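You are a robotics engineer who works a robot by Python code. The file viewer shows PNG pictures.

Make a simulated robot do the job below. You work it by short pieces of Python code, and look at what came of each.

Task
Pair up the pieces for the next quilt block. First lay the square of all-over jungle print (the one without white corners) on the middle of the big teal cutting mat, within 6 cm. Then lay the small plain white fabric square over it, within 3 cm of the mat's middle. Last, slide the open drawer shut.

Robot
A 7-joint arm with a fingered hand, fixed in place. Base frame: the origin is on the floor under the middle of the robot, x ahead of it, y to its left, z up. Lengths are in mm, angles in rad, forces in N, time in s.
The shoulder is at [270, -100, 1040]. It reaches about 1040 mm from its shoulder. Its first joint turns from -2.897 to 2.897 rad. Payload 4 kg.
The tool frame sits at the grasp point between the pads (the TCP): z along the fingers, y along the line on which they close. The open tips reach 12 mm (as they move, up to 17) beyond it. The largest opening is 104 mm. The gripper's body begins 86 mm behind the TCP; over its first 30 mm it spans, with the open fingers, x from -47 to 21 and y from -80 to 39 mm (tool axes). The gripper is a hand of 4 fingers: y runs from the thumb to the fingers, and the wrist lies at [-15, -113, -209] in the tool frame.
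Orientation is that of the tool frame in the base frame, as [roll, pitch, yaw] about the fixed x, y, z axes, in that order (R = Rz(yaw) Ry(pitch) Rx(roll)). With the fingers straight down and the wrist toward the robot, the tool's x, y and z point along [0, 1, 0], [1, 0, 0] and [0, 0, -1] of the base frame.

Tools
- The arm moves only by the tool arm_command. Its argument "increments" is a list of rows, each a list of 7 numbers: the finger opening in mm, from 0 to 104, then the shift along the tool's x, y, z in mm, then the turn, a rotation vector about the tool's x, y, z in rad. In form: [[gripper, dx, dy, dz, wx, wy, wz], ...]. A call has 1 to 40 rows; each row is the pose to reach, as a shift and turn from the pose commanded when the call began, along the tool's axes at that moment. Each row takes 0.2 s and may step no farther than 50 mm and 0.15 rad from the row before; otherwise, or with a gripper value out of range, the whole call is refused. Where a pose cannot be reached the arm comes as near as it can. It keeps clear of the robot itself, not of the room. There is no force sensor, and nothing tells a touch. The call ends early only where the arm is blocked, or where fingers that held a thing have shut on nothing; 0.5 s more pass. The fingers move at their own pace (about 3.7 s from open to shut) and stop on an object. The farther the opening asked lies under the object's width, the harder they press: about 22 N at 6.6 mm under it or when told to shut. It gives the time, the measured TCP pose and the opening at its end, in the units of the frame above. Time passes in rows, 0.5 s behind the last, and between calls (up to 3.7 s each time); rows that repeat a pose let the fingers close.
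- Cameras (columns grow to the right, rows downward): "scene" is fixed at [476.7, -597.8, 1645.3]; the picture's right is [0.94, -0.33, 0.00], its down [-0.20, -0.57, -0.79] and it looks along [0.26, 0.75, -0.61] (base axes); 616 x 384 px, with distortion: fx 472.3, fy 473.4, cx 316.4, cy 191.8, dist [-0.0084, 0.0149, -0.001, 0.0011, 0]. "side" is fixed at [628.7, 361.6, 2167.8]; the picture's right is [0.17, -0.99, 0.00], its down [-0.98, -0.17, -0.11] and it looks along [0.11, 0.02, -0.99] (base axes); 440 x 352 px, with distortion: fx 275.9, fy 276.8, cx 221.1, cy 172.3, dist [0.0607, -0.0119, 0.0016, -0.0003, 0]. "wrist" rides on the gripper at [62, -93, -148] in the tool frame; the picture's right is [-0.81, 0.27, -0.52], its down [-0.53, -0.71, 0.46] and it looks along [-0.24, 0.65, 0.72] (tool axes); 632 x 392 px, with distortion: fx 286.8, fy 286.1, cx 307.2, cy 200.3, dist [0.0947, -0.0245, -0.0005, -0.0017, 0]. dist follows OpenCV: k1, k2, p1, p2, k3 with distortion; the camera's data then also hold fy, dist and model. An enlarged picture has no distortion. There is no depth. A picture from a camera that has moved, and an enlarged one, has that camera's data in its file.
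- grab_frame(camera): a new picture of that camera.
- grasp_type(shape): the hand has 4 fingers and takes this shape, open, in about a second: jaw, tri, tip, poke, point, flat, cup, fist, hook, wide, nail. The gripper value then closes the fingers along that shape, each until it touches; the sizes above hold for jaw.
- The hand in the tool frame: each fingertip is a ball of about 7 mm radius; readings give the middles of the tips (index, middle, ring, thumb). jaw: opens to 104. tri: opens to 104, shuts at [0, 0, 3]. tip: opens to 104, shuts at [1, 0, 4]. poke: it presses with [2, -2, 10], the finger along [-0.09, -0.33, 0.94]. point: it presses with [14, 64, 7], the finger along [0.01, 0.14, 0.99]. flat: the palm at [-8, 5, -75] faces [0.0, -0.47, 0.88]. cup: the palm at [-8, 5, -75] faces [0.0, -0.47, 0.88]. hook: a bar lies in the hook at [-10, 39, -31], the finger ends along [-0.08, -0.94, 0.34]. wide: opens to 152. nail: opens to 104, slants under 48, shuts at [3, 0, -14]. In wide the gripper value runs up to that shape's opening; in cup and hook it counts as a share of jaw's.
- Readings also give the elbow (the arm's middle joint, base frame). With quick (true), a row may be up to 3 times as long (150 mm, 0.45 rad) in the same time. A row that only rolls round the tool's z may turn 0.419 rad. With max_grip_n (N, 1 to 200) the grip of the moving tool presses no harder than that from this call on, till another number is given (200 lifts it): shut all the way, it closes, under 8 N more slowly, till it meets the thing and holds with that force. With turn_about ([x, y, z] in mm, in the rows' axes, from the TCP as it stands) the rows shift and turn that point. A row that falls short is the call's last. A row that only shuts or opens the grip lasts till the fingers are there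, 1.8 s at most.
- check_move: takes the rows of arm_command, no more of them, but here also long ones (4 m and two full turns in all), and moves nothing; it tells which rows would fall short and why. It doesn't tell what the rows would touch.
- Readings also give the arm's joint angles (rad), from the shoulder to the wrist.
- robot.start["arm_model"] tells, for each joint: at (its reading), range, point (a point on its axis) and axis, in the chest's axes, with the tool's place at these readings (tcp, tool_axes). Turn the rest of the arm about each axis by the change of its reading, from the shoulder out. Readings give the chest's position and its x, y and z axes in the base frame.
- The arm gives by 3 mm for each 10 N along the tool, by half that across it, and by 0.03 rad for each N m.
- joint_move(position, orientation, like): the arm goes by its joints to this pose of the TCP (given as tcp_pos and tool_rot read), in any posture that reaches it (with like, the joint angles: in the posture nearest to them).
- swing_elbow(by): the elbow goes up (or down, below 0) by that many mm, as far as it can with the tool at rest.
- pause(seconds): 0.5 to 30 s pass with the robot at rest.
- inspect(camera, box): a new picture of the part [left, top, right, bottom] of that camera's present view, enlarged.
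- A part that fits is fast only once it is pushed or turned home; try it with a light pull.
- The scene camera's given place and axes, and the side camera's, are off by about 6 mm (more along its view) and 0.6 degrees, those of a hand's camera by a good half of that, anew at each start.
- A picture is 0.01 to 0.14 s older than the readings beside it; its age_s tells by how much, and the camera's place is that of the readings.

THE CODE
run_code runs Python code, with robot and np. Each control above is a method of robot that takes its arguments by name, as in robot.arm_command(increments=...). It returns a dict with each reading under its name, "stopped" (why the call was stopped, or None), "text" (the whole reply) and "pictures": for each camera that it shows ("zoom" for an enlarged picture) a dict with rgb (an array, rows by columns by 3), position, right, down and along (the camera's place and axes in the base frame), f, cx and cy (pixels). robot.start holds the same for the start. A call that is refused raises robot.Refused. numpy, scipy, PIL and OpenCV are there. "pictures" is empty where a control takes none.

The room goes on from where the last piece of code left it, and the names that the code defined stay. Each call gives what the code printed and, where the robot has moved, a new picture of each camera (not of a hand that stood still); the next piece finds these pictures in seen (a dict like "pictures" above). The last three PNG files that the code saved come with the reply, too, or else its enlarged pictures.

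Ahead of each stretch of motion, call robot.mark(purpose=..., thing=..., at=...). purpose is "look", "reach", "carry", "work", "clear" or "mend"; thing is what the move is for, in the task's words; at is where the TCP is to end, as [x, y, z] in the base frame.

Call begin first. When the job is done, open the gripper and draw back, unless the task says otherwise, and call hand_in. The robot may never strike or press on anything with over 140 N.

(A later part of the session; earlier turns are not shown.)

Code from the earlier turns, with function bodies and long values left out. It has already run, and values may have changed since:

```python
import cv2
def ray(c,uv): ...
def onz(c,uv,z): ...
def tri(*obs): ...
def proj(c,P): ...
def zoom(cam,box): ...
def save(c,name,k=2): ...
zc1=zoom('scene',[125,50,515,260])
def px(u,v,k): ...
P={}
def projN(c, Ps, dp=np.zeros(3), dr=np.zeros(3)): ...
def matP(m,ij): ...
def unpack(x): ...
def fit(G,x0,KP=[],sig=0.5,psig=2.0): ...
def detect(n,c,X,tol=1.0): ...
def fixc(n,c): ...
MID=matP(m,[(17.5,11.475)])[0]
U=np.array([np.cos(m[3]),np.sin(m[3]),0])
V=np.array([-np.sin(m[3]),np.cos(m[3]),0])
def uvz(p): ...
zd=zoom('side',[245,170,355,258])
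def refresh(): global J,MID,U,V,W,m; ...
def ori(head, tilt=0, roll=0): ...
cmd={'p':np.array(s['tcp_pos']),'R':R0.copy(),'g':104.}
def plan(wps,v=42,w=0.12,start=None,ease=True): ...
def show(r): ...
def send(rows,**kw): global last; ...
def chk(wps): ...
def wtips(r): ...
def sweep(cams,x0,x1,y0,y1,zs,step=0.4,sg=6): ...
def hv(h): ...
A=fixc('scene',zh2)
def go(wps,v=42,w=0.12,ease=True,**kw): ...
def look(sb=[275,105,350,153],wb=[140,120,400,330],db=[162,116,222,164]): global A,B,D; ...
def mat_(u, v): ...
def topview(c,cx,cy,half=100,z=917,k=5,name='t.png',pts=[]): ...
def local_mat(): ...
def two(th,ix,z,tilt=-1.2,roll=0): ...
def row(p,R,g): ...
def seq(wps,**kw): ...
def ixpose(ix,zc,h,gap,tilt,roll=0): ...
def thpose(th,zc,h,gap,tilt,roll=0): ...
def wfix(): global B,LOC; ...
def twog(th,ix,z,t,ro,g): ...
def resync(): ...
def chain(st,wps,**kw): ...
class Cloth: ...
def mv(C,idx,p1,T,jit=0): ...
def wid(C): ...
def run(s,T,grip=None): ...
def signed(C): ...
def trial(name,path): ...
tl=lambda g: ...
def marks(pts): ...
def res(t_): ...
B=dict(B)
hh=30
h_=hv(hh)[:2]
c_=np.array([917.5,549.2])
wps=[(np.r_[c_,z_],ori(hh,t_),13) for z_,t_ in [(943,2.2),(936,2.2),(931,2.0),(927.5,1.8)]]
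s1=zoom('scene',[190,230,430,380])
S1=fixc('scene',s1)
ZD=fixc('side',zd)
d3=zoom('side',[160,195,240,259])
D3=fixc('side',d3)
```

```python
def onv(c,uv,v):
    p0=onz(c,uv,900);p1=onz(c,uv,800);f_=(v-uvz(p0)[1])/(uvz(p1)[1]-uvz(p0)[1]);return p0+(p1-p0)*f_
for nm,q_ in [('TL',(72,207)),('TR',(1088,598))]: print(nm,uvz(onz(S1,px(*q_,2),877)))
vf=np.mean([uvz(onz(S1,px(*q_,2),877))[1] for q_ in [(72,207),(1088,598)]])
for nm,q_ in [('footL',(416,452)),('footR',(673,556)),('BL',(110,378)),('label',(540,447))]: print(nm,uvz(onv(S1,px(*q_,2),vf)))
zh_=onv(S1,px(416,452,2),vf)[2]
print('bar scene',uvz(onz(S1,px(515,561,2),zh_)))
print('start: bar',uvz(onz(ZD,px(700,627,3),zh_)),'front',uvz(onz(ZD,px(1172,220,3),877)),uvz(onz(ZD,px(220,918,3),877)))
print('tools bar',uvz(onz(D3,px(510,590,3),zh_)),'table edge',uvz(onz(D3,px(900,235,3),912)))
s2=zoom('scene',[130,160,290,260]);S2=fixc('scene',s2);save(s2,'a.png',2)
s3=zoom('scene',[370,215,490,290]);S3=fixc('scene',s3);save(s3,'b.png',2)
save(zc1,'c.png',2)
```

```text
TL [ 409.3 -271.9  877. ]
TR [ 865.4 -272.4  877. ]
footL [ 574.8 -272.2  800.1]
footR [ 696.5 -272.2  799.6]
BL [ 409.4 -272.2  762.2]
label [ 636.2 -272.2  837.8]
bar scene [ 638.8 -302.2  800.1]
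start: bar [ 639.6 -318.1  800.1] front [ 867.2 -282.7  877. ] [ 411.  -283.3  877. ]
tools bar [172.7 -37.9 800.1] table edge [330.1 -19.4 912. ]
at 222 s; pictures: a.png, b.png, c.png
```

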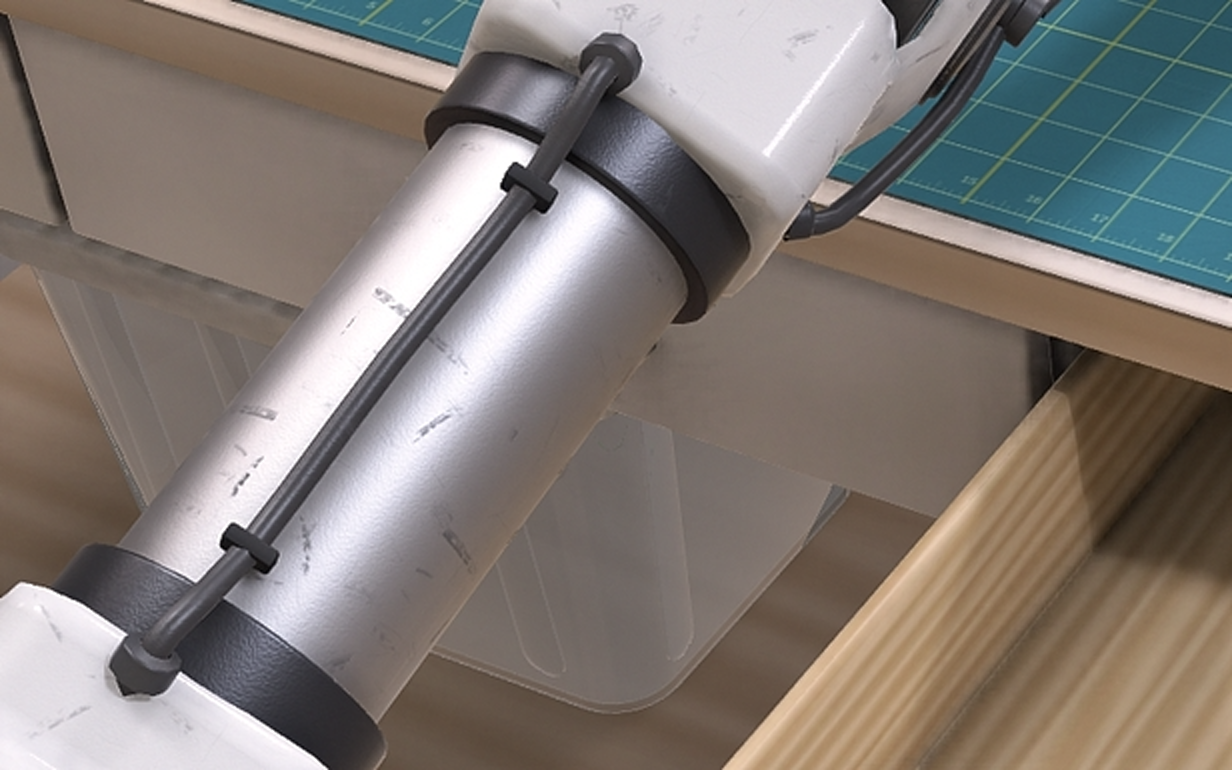

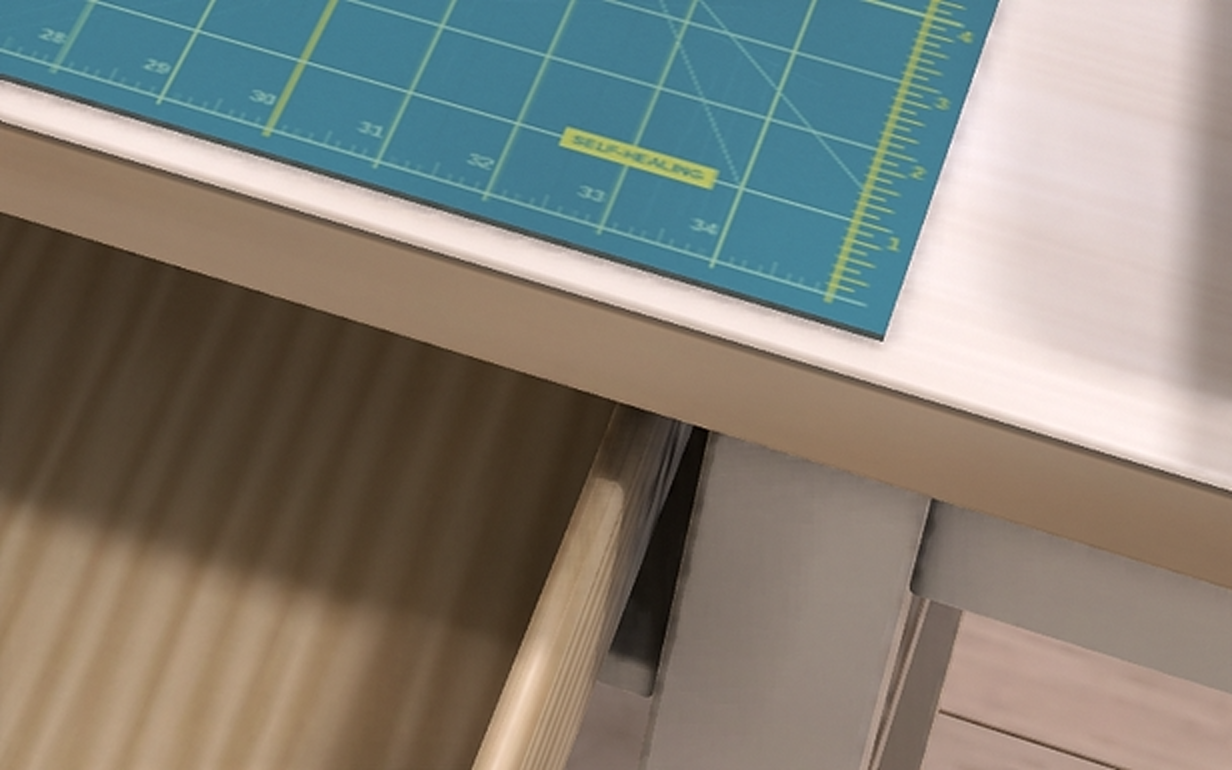

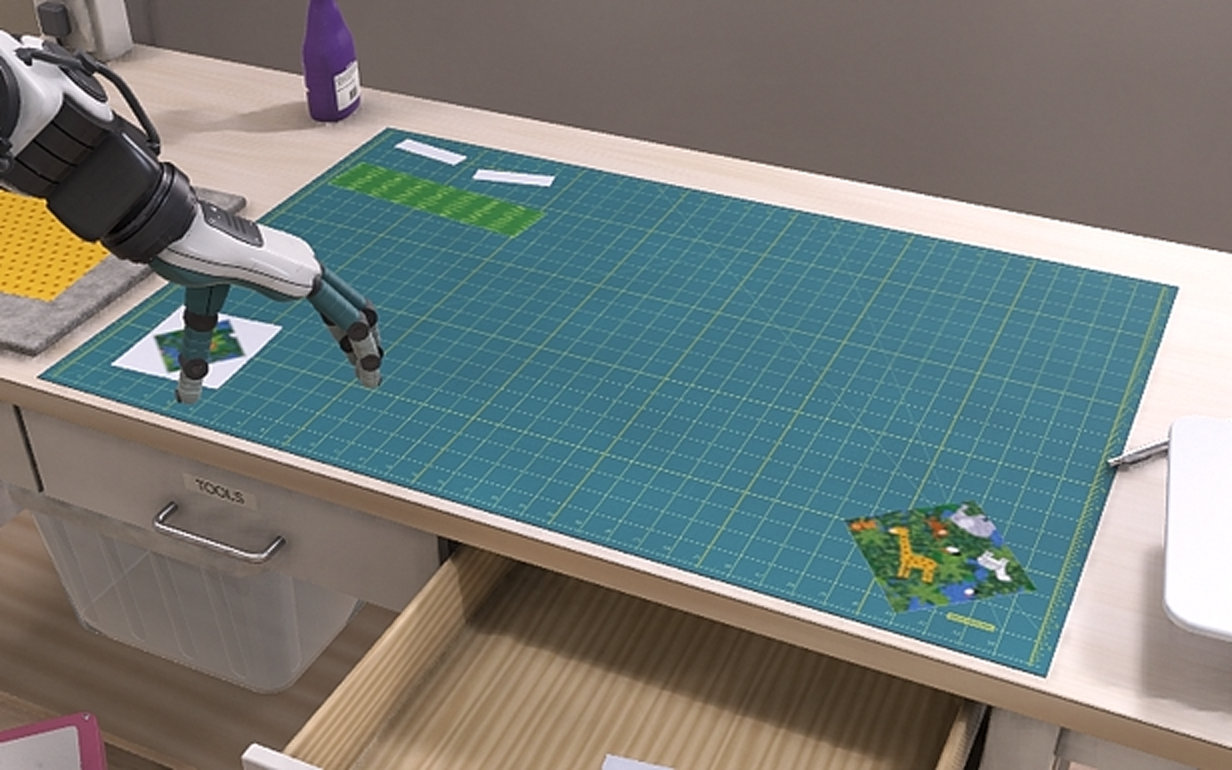

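```python
O_=np.array([377.,642,0]);e_=uvz(O_);O_=O_-e_[0]*U-e_[1]*V
def xyz(u,v,z): return O_+u*U+v*V+[0,0,z]
print(uvz(xyz(637,-300,800)))
ZC=fixc('scene',zc1);print('tools foot',uvz(onz(ZC,px(172,508,2),800)),uvz(onz(ZC,px(279,542,2),800)),'bar',uvz(onz(ZC,px(210,545,2),800)))
for hd in [75,82,90]:
    w_=ixpose(xyz(637,-333,0)[:2],792,hd,76,0)
    appr=[(np.array([820,370,995.]),ori(42,0),76),(xyz(645,-230,965),ori(hd-14,0),76),(w_[0]+[4,4,110],ori(hd,0),76),w_]
    push=[ixpose(xyz(637,-180,0)[:2],792,(hd+50)/2,76,2),ixpose(xyz(637,-45,0)[:2],792,50,76,5)]
    rws=plan(appr+push,v=44);print(hd,len(rws),np.round(w_[0]),robot.check_move(increments=rws)['text'][:330])
```

```text
[ 637. -300.  800.]
tools foot [109.2  -1.4 800. ] [229.2  -0.7 800. ] bar [175.  -30.6 800. ]
75 32 [580. -87. 796.] would fall short: row 20, 21, 22, 23, 24, 25, 26, 27 (row 20: joint 2, 7 at its end (1 is at the shoulder); short by 35.0 mm and 0.07 rad; another posture of the arm reaches the last pose)
fingertips at the last pose, as now bent (base frame): [[787.0, 149.0, 790.0], [768.0, 113.0, 837.0], [778.0, 100.0, 845.0], [746.0, 100.0, 7
82 32 [585. -88. 796.] would fall short: row 19, 20, 21, 22, 23, 24, 25, 26, 27, 28 (row 19: joint 2, 7 at its end (1 is at the shoulder); short by 45.0 mm and 0.087 rad; another posture of the arm reaches the last pose)
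fingertips at the last pose, as now bent (base frame): [[787.0, 149.0, 790.0], [768.0, 113.0, 837.0], [778.0, 100.0, 845.0], [746.0,
90 32 [591. -89. 796.] would fall short: row 17, 18, 19, 20, 21, 22, 23, 24, 25, 26, 27, 28 (row 17: joint 2, 7 at its end (1 is at the shoulder); short by 18.0 mm and 0.035 rad; another posture of the arm reaches the last pose)
fingertips at the last pose, as now bent (base frame): [[787.0, 149.0, 790.0], [768.0, 113.0, 837.0], [778.0, 100.0, 845.0],
at 222 s; pictures: scene, wrist, side
```

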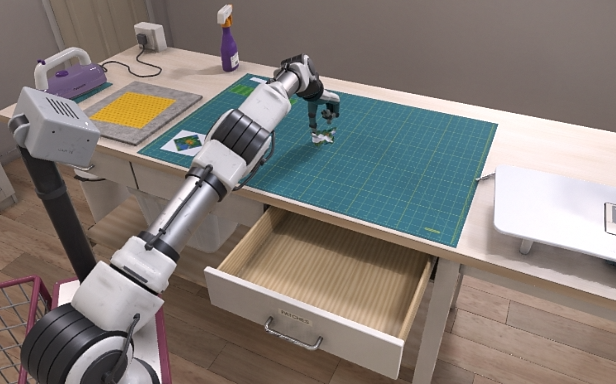

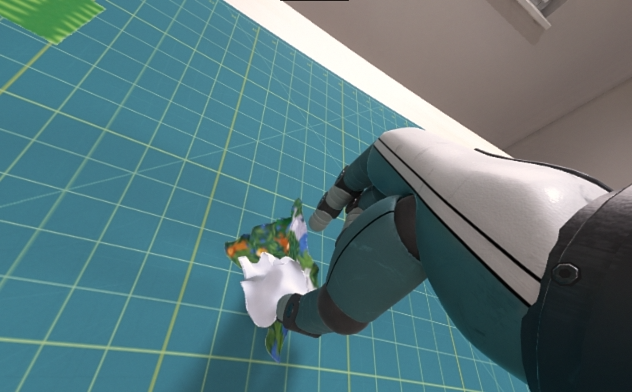

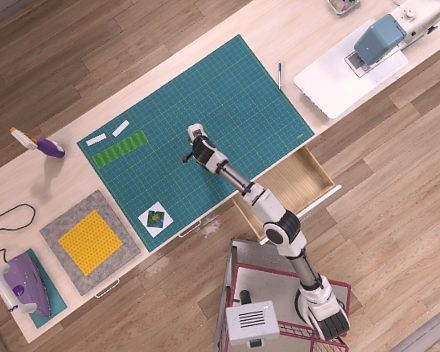

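```python
OK=[]
for h1,h2 in [(22,20),(15,12),(26,28)]:
  for hd in [72,80,88]:
    w_=ixpose(xyz(637,-333,0)[:2],792,hd,76,0)
    appr=[(np.array([820,390,992.]),ori(h1,6),76),(np.array([750,190,985.]),ori(h2,6),76),(xyz(650,-270,955),ori(hd-18,2),76),(w_[0]+[4,4,100],ori(hd,0),76),w_]
    push=[ixpose(xyz(637,-180,0)[:2],792,(hd+50)/2,76,2),ixpose(xyz(637,-45,0)[:2],792,50,76,5)]
    rws=plan(appr+push,v=44);t_=robot.check_move(increments=rws)['text'];print(h1,h2,hd,len(rws),t_[:170].split('\n')[0])
```

```text
22 20 72 33 would fall short: row 23, 24 (row 23: joint 4 at its end (1 is at the shoulder); short by 36.0 mm and 0.0 rad; another posture of the arm reaches the last pose)
22 20 80 34 every row is in reach
22 20 88 35 every row is in reach
15 12 72 34 would fall short: row 24, 25 (row 24: joint 4 at its end (1 is at the shoulder); short by 23.0 mm and 0.0 rad; another posture of the arm reaches the last pose)
15 12 80 35 every row is in reach
15 12 88 37 every row is in reach
26 28 72 33 would fall short: row 23, 24 (row 23: joint 4 at its end (1 is at the shoulder); short by 36.0 mm and 0.0 rad; another posture of the arm reaches the last pose)
26 28 80 33 every row is in reach
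26 28 88 34 every row is in reach
at 222 s; pictures: scene, wrist, side
```

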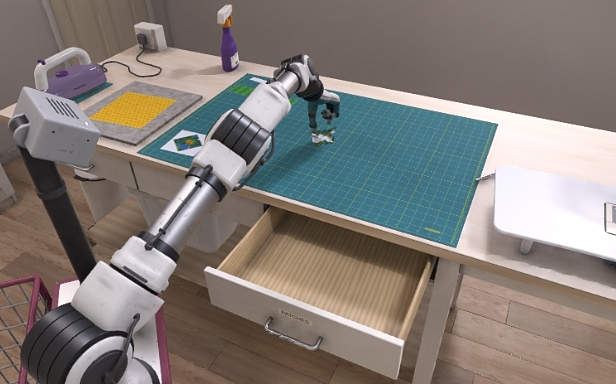

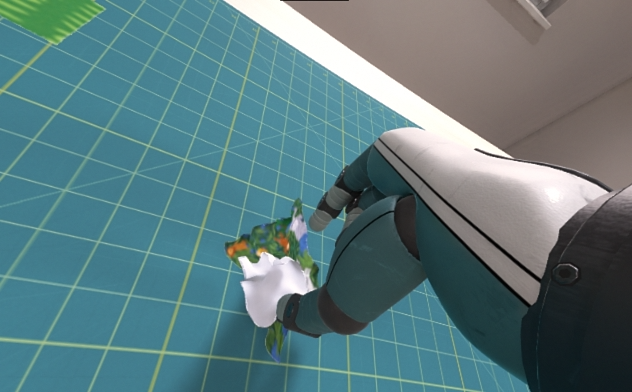

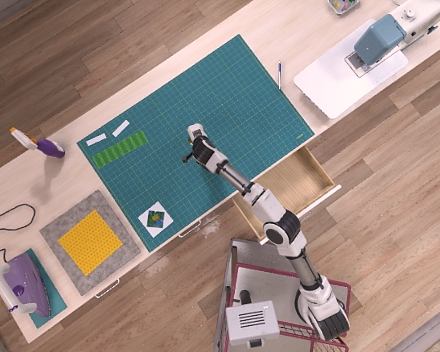

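```python
hd=84
w_=ixpose(xyz(637,-333,0)[:2],793,hd,76,0)
appr=[(np.array([820,390,992.]),ori(24,6),76),(np.array([750,190,985.]),ori(24,6),76),(xyz(650,-270,955),ori(hd-18,2),76),(w_[0]+[4,4,100],ori(hd,0),76),w_]
for p_,R_,g_ in chain(cmd,appr,v=44)[-12:]:
    print(np.round(uvz(p_)),np.round(uvz(p_+R_@[0,45,4])),np.round(uvz(p_+R_@[-28,38,-35])))
robot.mark(purpose='reach',thing='open drawer',at=[float(x) for x in w_[0]])
r=go(appr,v=44)
look([220,260,380,360],[170,130,430,390],[181,125,217,154])
```

```text
[ 610. -129.  979.] [621. -85. 979.] [ 645. -102. 1018.]
[ 621. -160.  976.] [ 625. -115.  975.] [ 652. -128. 1014.]
[ 630. -191.  971.] [ 629. -146.  970.] [ 657. -155. 1009.]
[ 638. -222.  966.] [ 631. -177.  964.] [ 660. -182. 1003.]
[ 646. -253.  959.] [ 633. -210.  957.] [ 662. -209.  996.]
[ 653. -285.  950.] [ 635. -244.  948.] [ 664. -240.  987.]
[ 660. -325.  933.] [ 636. -287.  930.] [ 664. -278.  969.]
[ 664. -356.  909.] [ 637. -320.  905.] [ 663. -309.  944.]
[ 665. -364.  881.] [ 637. -329.  877.] [ 663. -317.  916.]
[ 665. -367.  844.] [ 637. -332.  840.] [ 663. -320.  879.]
[ 665. -368.  812.] [ 637. -333.  808.] [ 663. -321.  847.]
[ 665. -368.  797.] [ 637. -333.  793.] [ 663. -321.  832.]
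t 228.6 stopped None tcp [588.0, -89.1, 796.3] err [ 1.2 -0.7 -0.2] roterr mrad [-0.6  4.   3.9] gap 75.3
 tips [[0.2, 44.7, 3.6], [-8.9, -3.2, -46.5], [-25.1, -6.8, -54.7], [0.0, -46.1, 3.8]] 
 world [[592.6, -44.6, 792.7], [583.0, -134.9, 792.5]] q [1.164, 0.894, 0.993, 2.484, -0.344, 0.251, -1.456] elbow [436.6, -401.4, 1290.2]
at 229 s; pictures: scene, wrist, side, a.png, b.png, c.png
```

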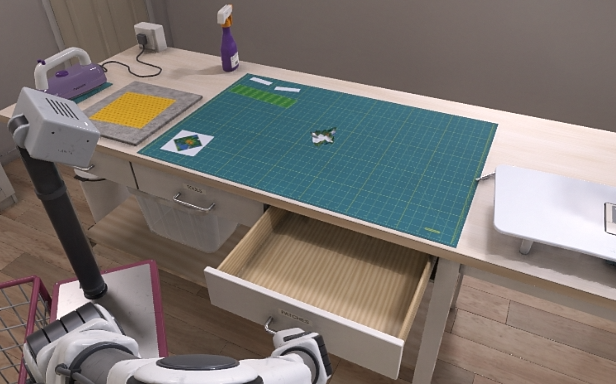

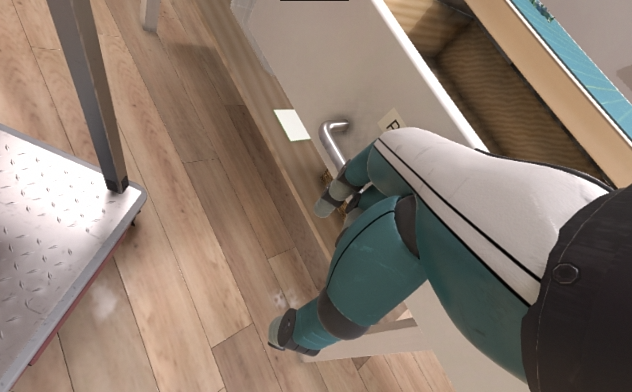

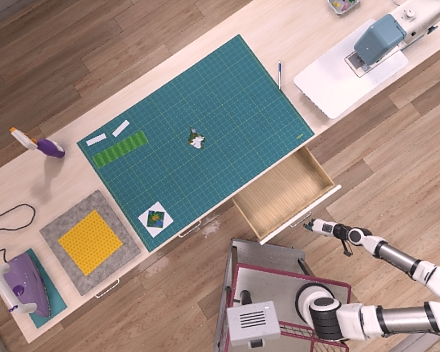

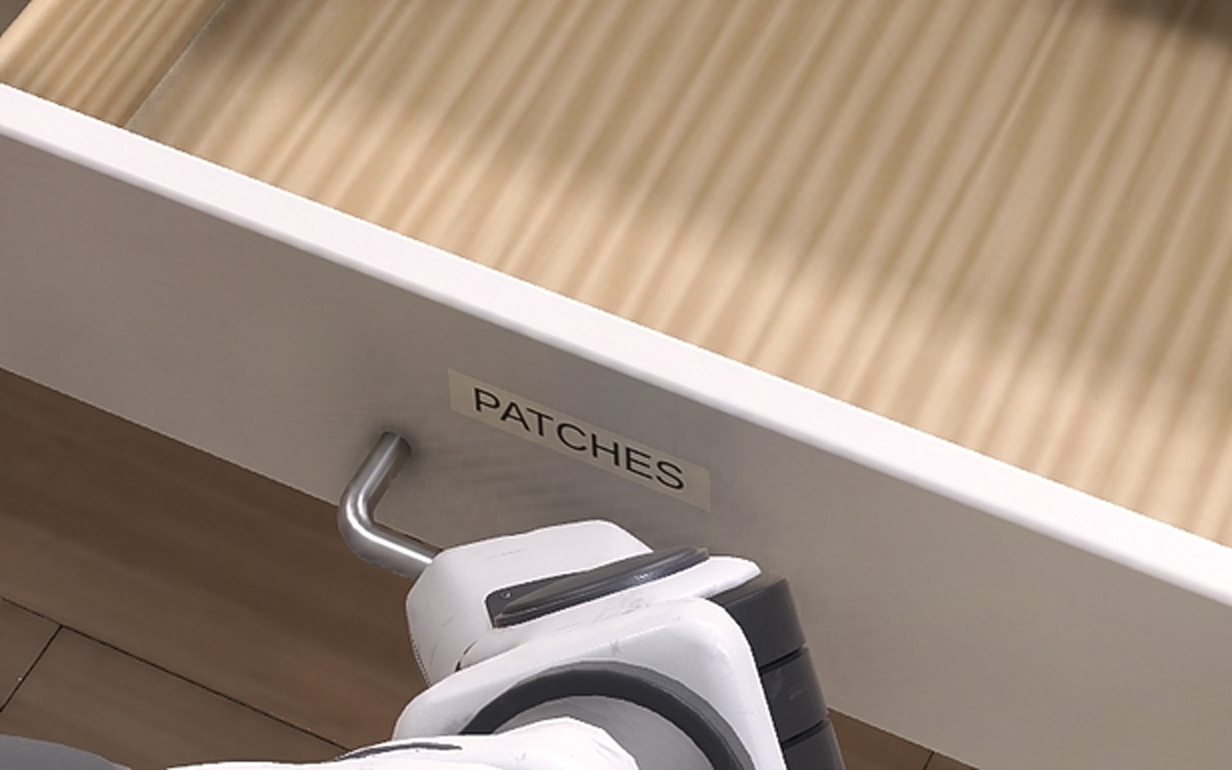

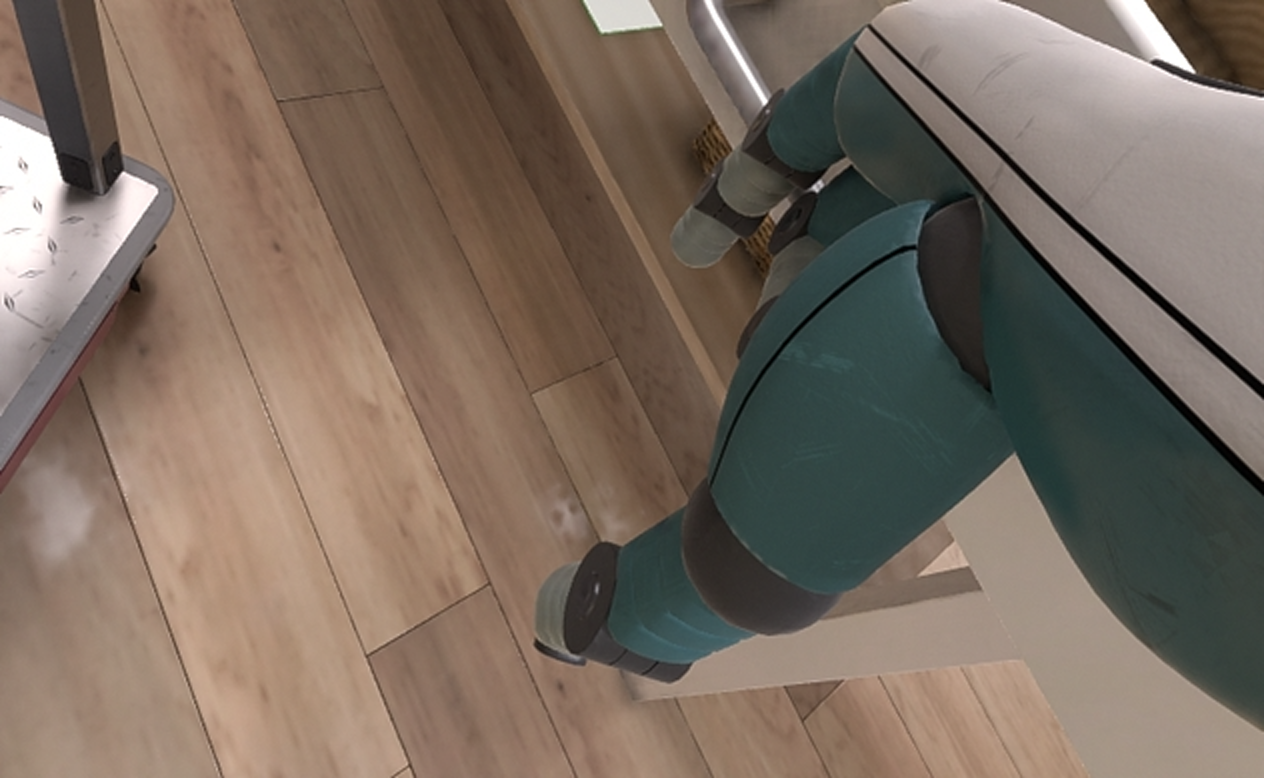

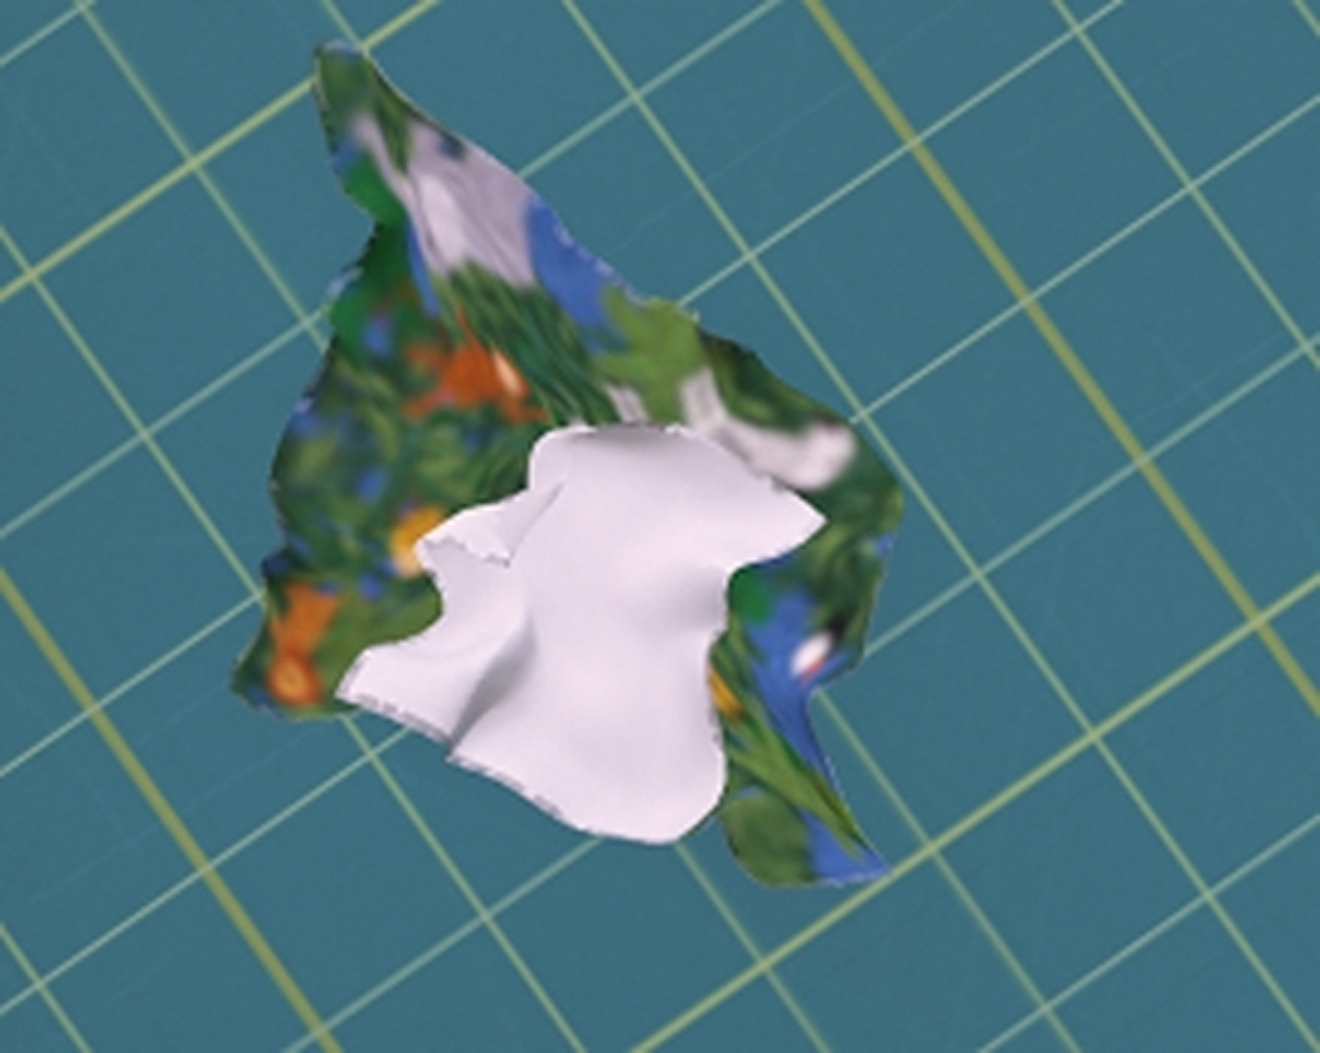

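```python
def cen_(c,ol,z,k):
    Q=np.array([onz(c,px(*q_,k),z)[:2] for q_ in ol]).astype(np.float32);M_=cv2.moments(Q);return M_['m00'],np.array([M_['m10'],M_['m01']])/M_['m00']
wo=[(335,697),(360,650),(440,620),(418,545),(525,490),(540,435),(680,425),(826,520),(735,570),(710,680),(725,790),(675,842),(590,835),(450,760),(445,740)]
jo=[(315,50),(355,45),(520,175),(640,295),(750,350),(860,425),(903,495),(860,665),(810,700),(890,872),(760,883),(720,815),(600,750),(480,700),(340,712),(232,690),(275,480),(335,290),(378,225),(335,170)]
zz=zoom('side',[55,25,335,265]);ZZ=fixc('side',zz)
im=cv2.resize(zz['rgb'],None,fx=3,fy=3,interpolation=cv2.INTER_CUBIC)
for t_ in [P[n_] for n_ in ['matNL','matFL','matFR','matNR']]+[np.r_[MID[:2],916]]:
    uv=projN(ZZ,np.array([t_]))[0];cv2.drawMarker(im,(int(uv[0]*3+1),int(uv[1]*3+1)),(255,0,0),0,16,1)
save(im,'c.png',1)
for nm,ol,z_ in [('white',wo,922),('jungle',jo,918)]:
    ar,cc=cen_(D,ol,z_,3);print(nm,round(ar),cc,np.linalg.norm(cc-MID[:2]))
s2=zoom('wrist',[290,100,400,230]);S2=fixc('wrist',s2);save(s2,'b.png',2)
d3=zoom('side',[280,205,340,253]);D3=fixc('side',d3);save(d3,'a.png',3)
```

```text
white 1860 [881.3 526.1] 17.89362258474466
jungle 5013 [898.  532.6] 1.0013801540134
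at 229 s; pictures: c.png, b.png, a.png
```

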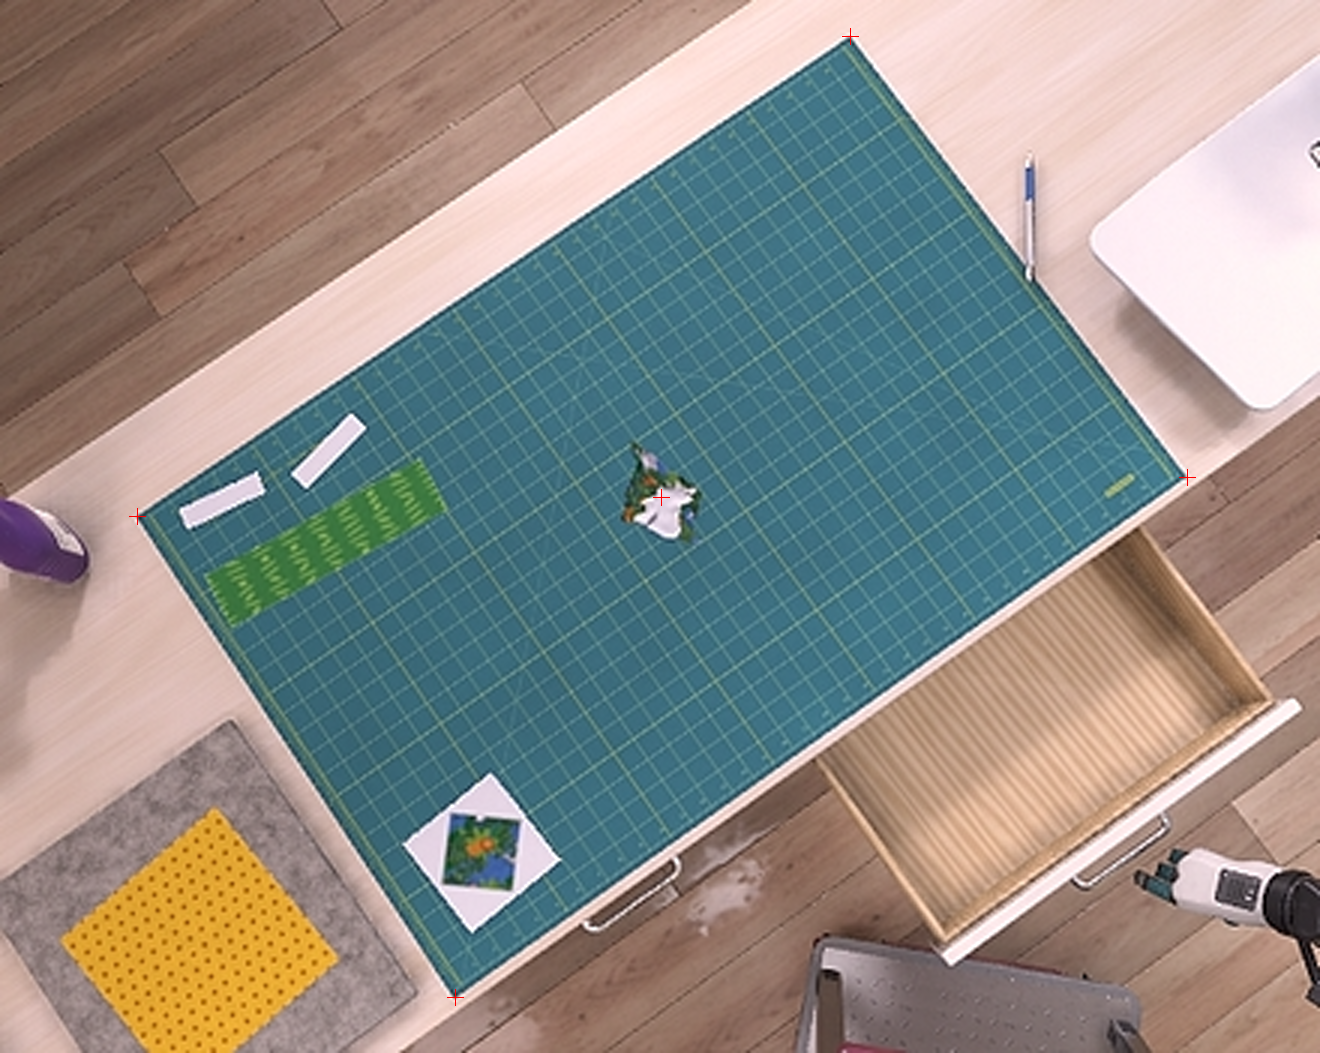

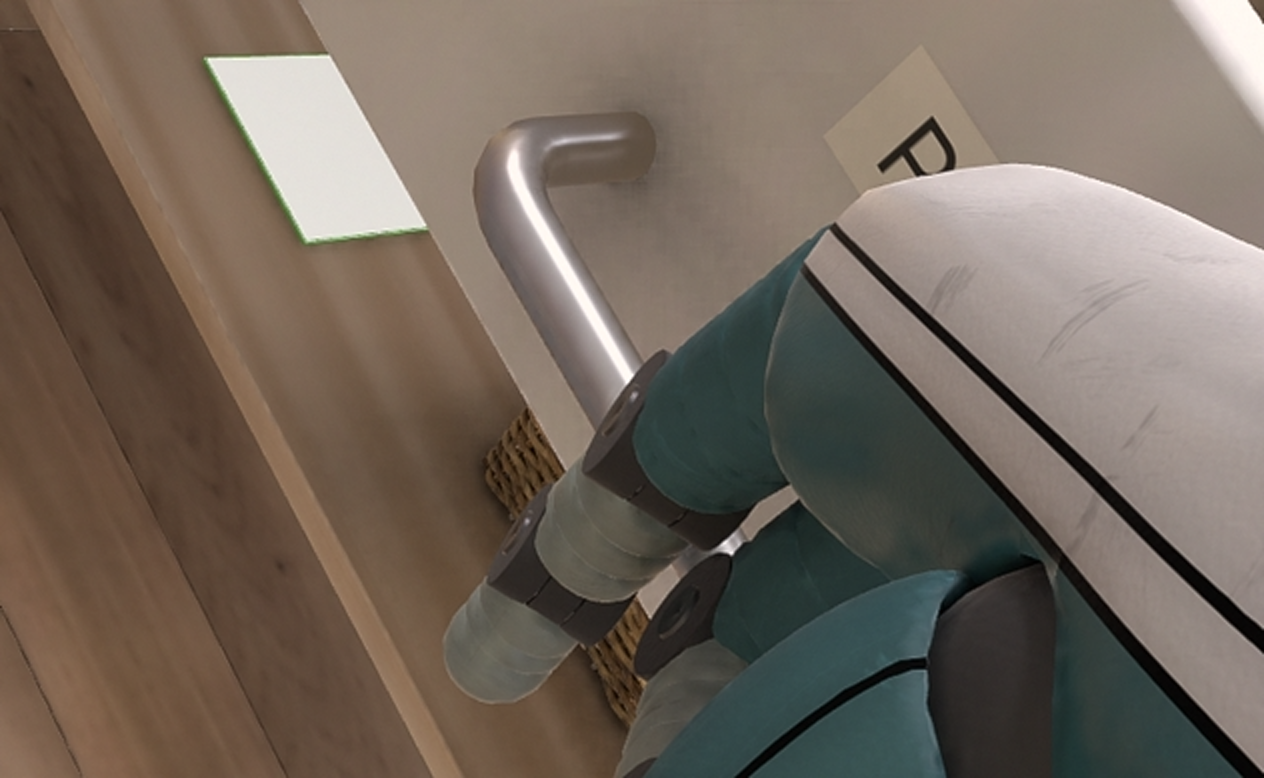

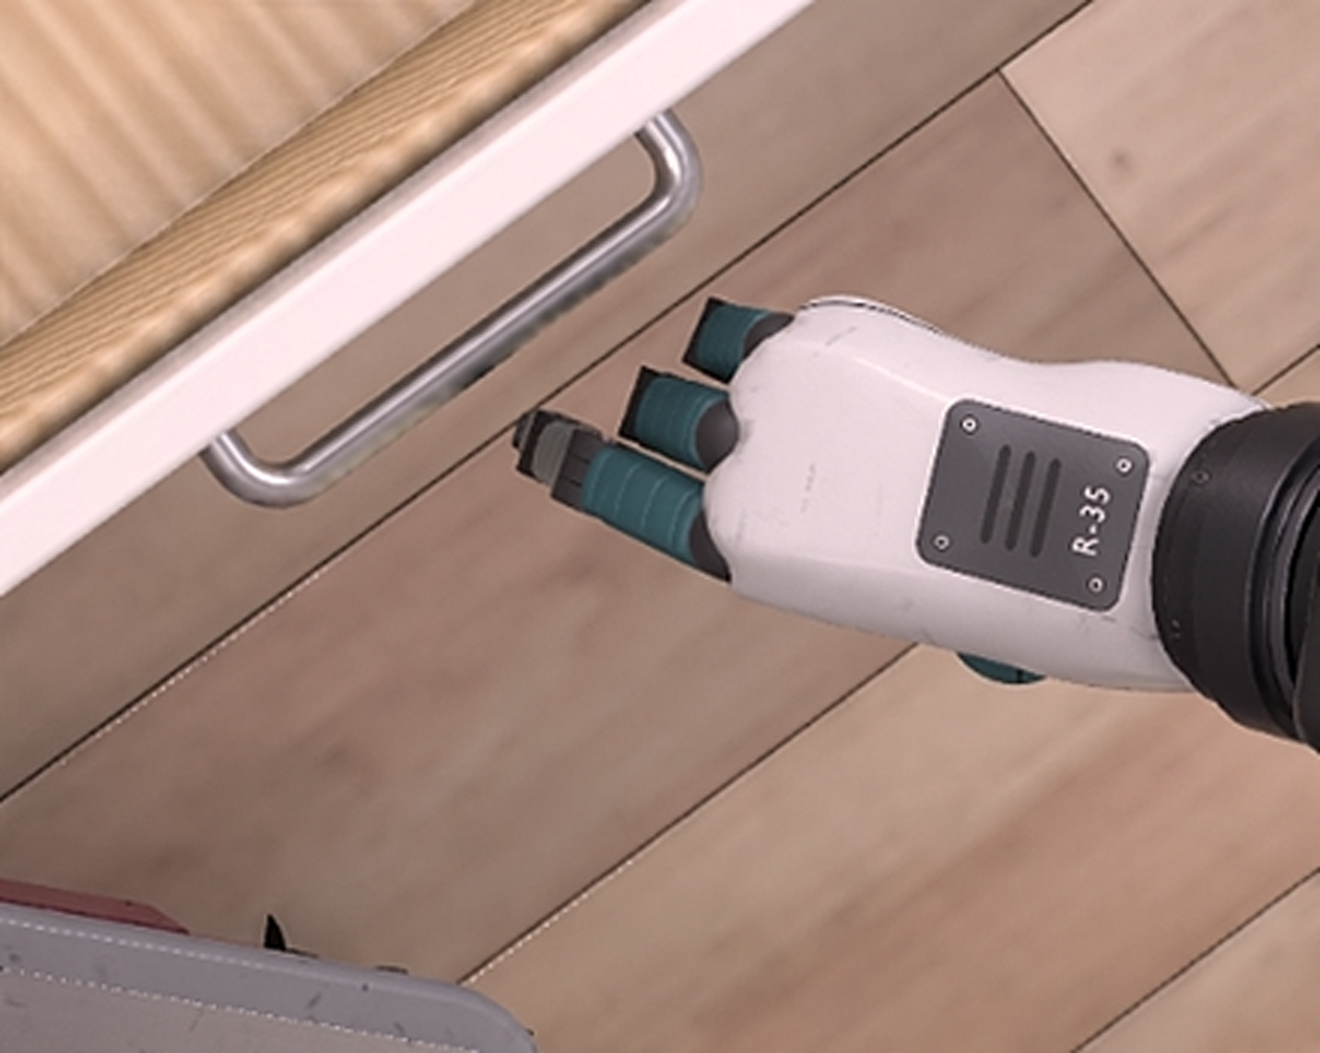

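```python
ft=tri((A,px(393,450,2)),(S2,px(632,148,2)));print(uvz(ft[0]),ft[1]);zb=ft[0][2]
print('bar',uvz(onz(D3,px(470,362,3),zb)),uvz(onz(S2,px(570,310,2),zb)))
assert abs(zb-800)<5
zi=zb-7
wps=[]
vs=[-326,-319,-312,-301,-285,-265,-243,-221,-199,-177,-155,-133,-113,-96,-82,-71,-63,-58]
for v_ in vs:
    f_=np.clip((v_+319)/255,0,1);wps.append(ixpose(xyz(637,v_,0)[:2],zi,84-30*f_,76,6*f_))
robot.mark(purpose='work',thing='open drawer',at=[float(x) for x in ixpose(xyz(637,-45,0)[:2],zi,54,76,6)[0]])
r=seq(wps);print(uvz(wtips(r)[0]))
look([230,170,470,320],[170,60,470,330],[225,150,315,222])
```

```text
[ 580.5 -279.8  811.2] [0.4, 0.4]
bar [ 633.3 -306.7  811.2] [ 604.6 -310.8  811.2]
Traceback (most recent call last):
  File "code124", line 3, in <module>
    assert abs(zb-800)<5
           ^^^^^^^^^^^^^
AssertionError
at 229 s; pictures: none, as the robot has not moved
```

```python
for z_ in [795,800,805,810]: print(z_,[round(float(uvz(p_)[1]),1) for p_ in (onz(D3,px(470,362,3),z_),onz(S2,px(570,310,2),z_),onz(A,px(420,562,2),z_))])
print('bend',uvz(tri((D3,px(270,482,3)),(S2,px(512,175,2)))[0]),uvz(tri((D3,px(270,482,3)),(A,px(360,528,2)))[0]))
print('tip',uvz(tri((D3,px(545,440,3)),(S2,px(500,648,2)))[0]),uvz(wtips(r)[0]))
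```

```text
795 [-310.2, -290.0, -299.4]
800 [-309.1, -296.4, -302.4]
805 [-308.0, -302.8, -305.4]
810 [-307.0, -309.2, -308.4]
bend [ 582.1 -303.   808.4] [ 582.7 -303.3  806.1]
tip [ 639.6 -333.6  793.7] [ 638.3 -332.7  792.7]
at 229 s; pictures: none, as the robot has not moved
```

```python
wps=[]
vs=[-327,-320,-312,-301,-285,-265,-243,-221,-199,-177,-155,-133,-113,-96,-82,-71,-63,-57,-52,-48.5]
for i_,v_ in enumerate(vs):
    f_=np.clip((v_+319)/255,0,1);wps.append(ixpose(xyz(637,v_,0)[:2],796.5 if i_==0 else 799,84-30*f_,76,6*f_))
robot.mark(purpose='work',thing='open drawer',at=[float(x) for x in wps[-1][0]])
r=seq(wps);print(uvz(wtips(r)[0]))
look([230,170,470,320],[170,60,470,330],[225,150,315,222])
```

```text
t 232.8 stopped None tcp [766.2, 119.8, 798.4] err [-0.3 -1.   0.6] roterr mrad [ 1.1  2.1 -0.5] gap 75.1
 tips [[0.2, 44.7, 3.6], [-8.9, -3.2, -46.5], [-25.1, -6.8, -54.7], [0.0, -46.1, 3.8]] 
 world [[792.4, 156.2, 799.4], [739.5, 83.0, 789.9]] q [0.422, 0.885, 0.815, 2.182, 0.073, -0.246, -1.009] elbow [597.3, -217.0, 1287.0]
[637.3 -49.4 799.4]
at 233 s; pictures: scene, wrist, side, a.png, b.png, c.png
```

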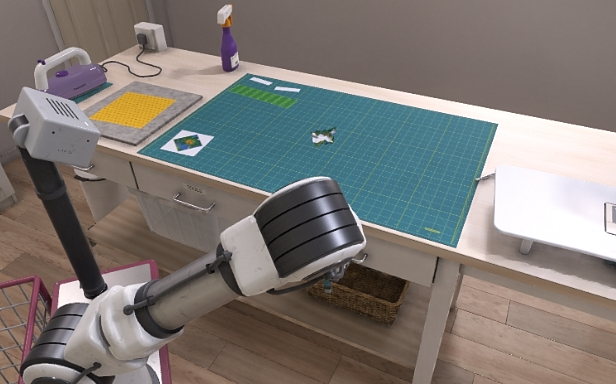

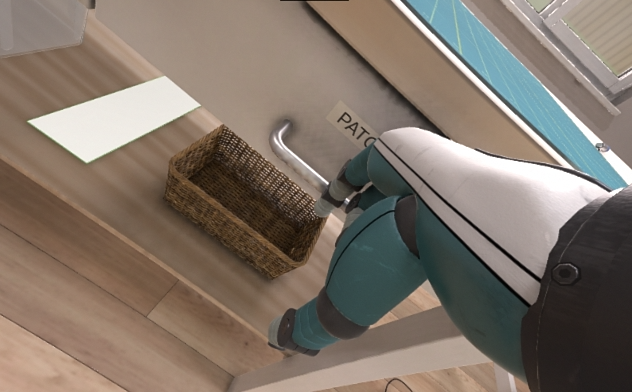

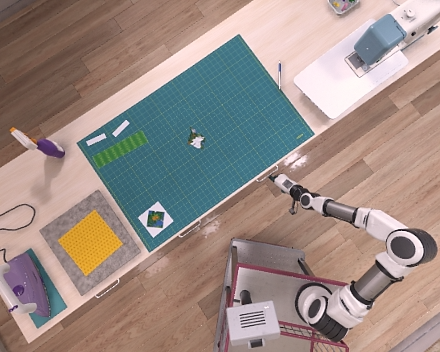

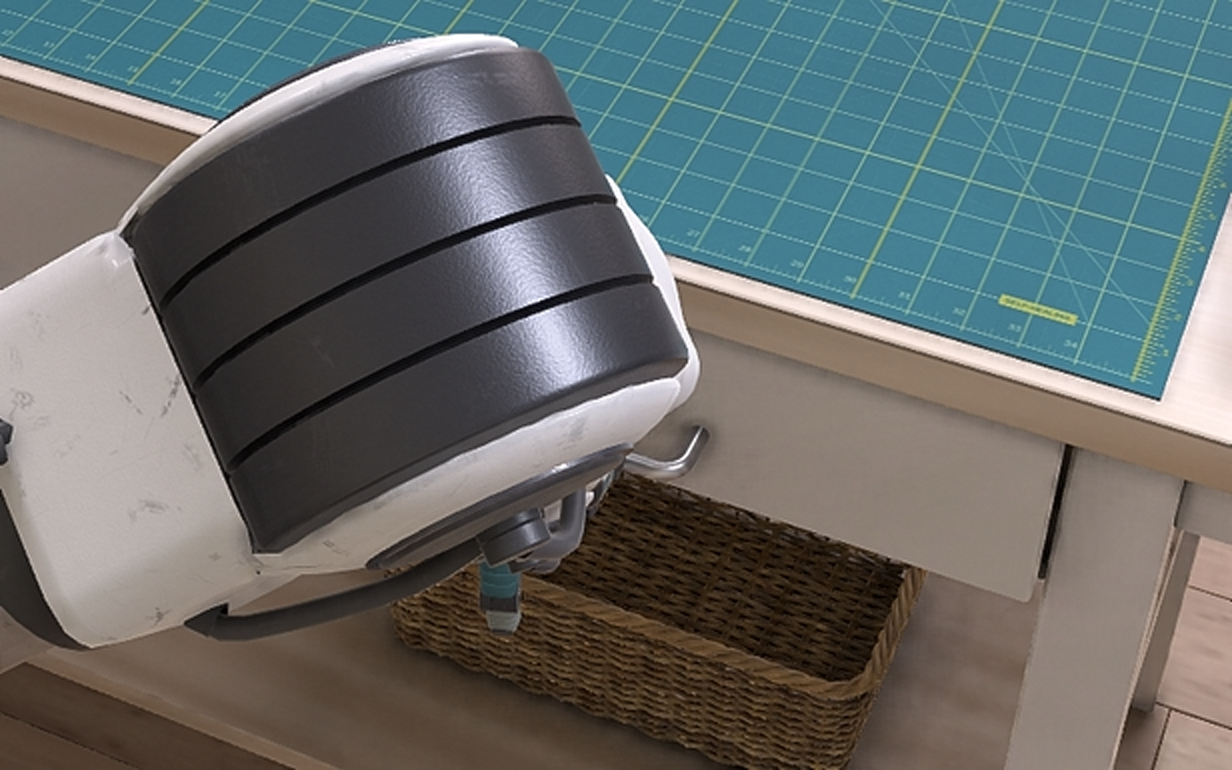

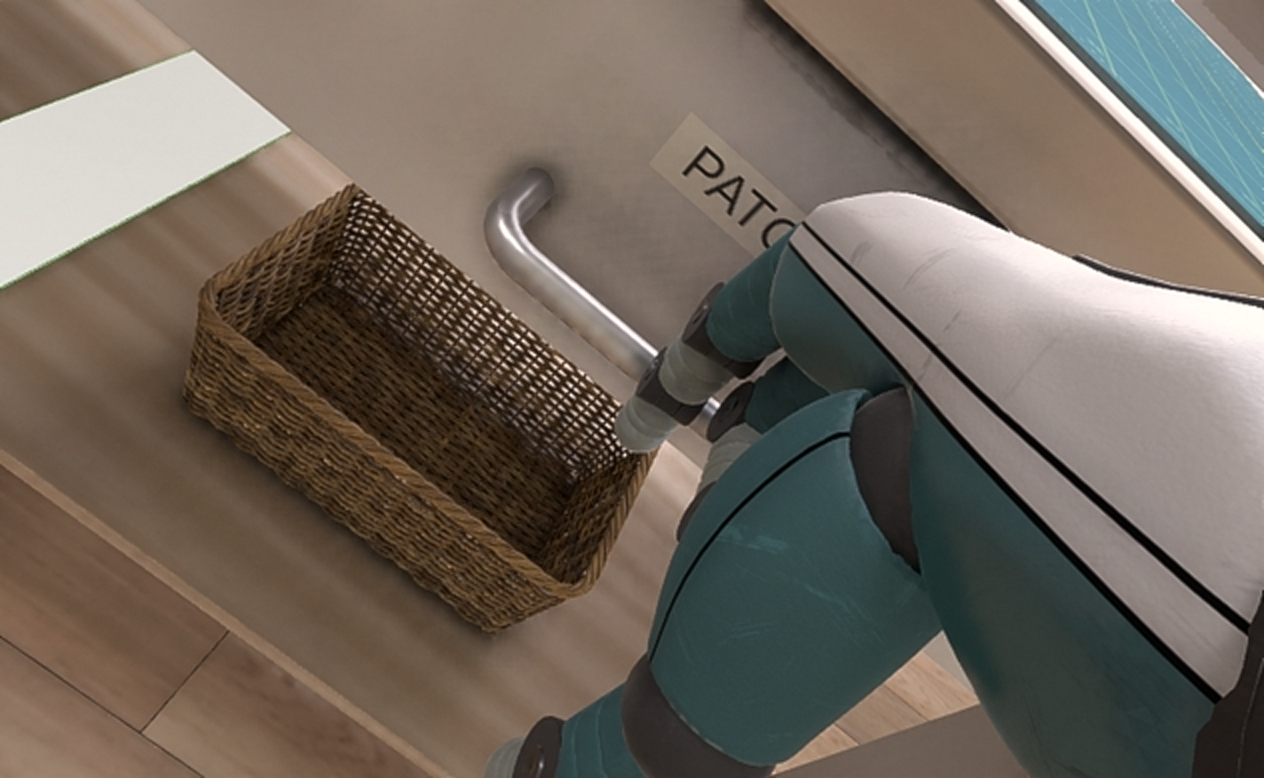

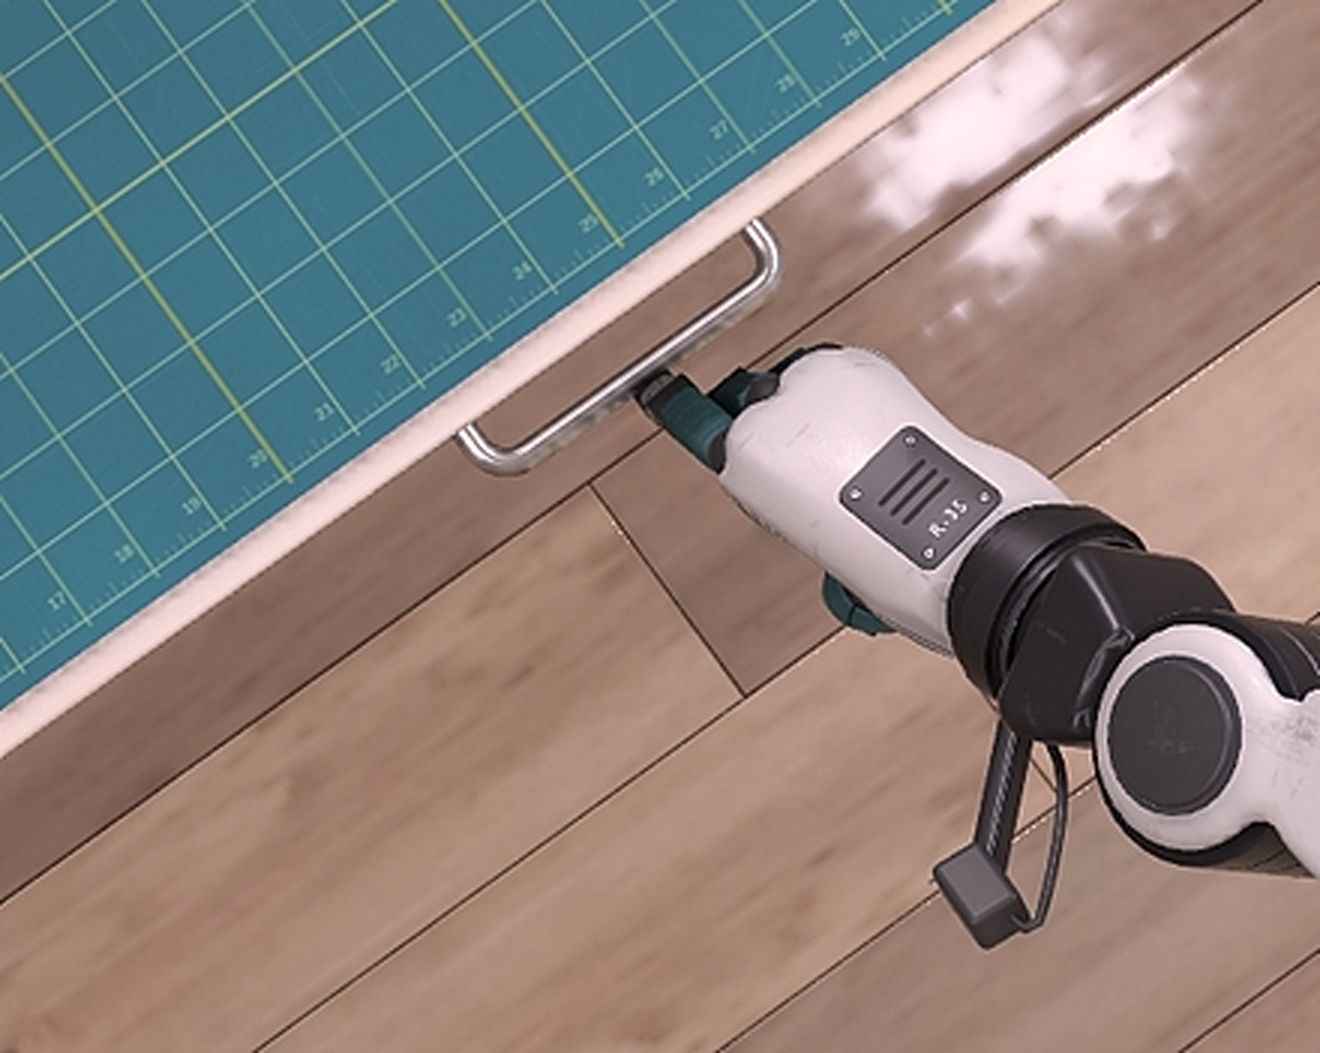

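```python
d3=zoom('side',[160,195,240,259]);D3=fixc('side',d3)
print('tools',uvz(onz(D3,px(510,590,3),807.5)),'patches',uvz(onz(D,px(570,424,3),807.5)),uvz(onz(D,px(720,320,3),807.5)))
```

```text
tools [173.8 -37.8 807.5] patches [608.2 -39.3 807.5] [670.3 -40.1 807.5]
at 233 s; pictures: 571_zoom.png
```

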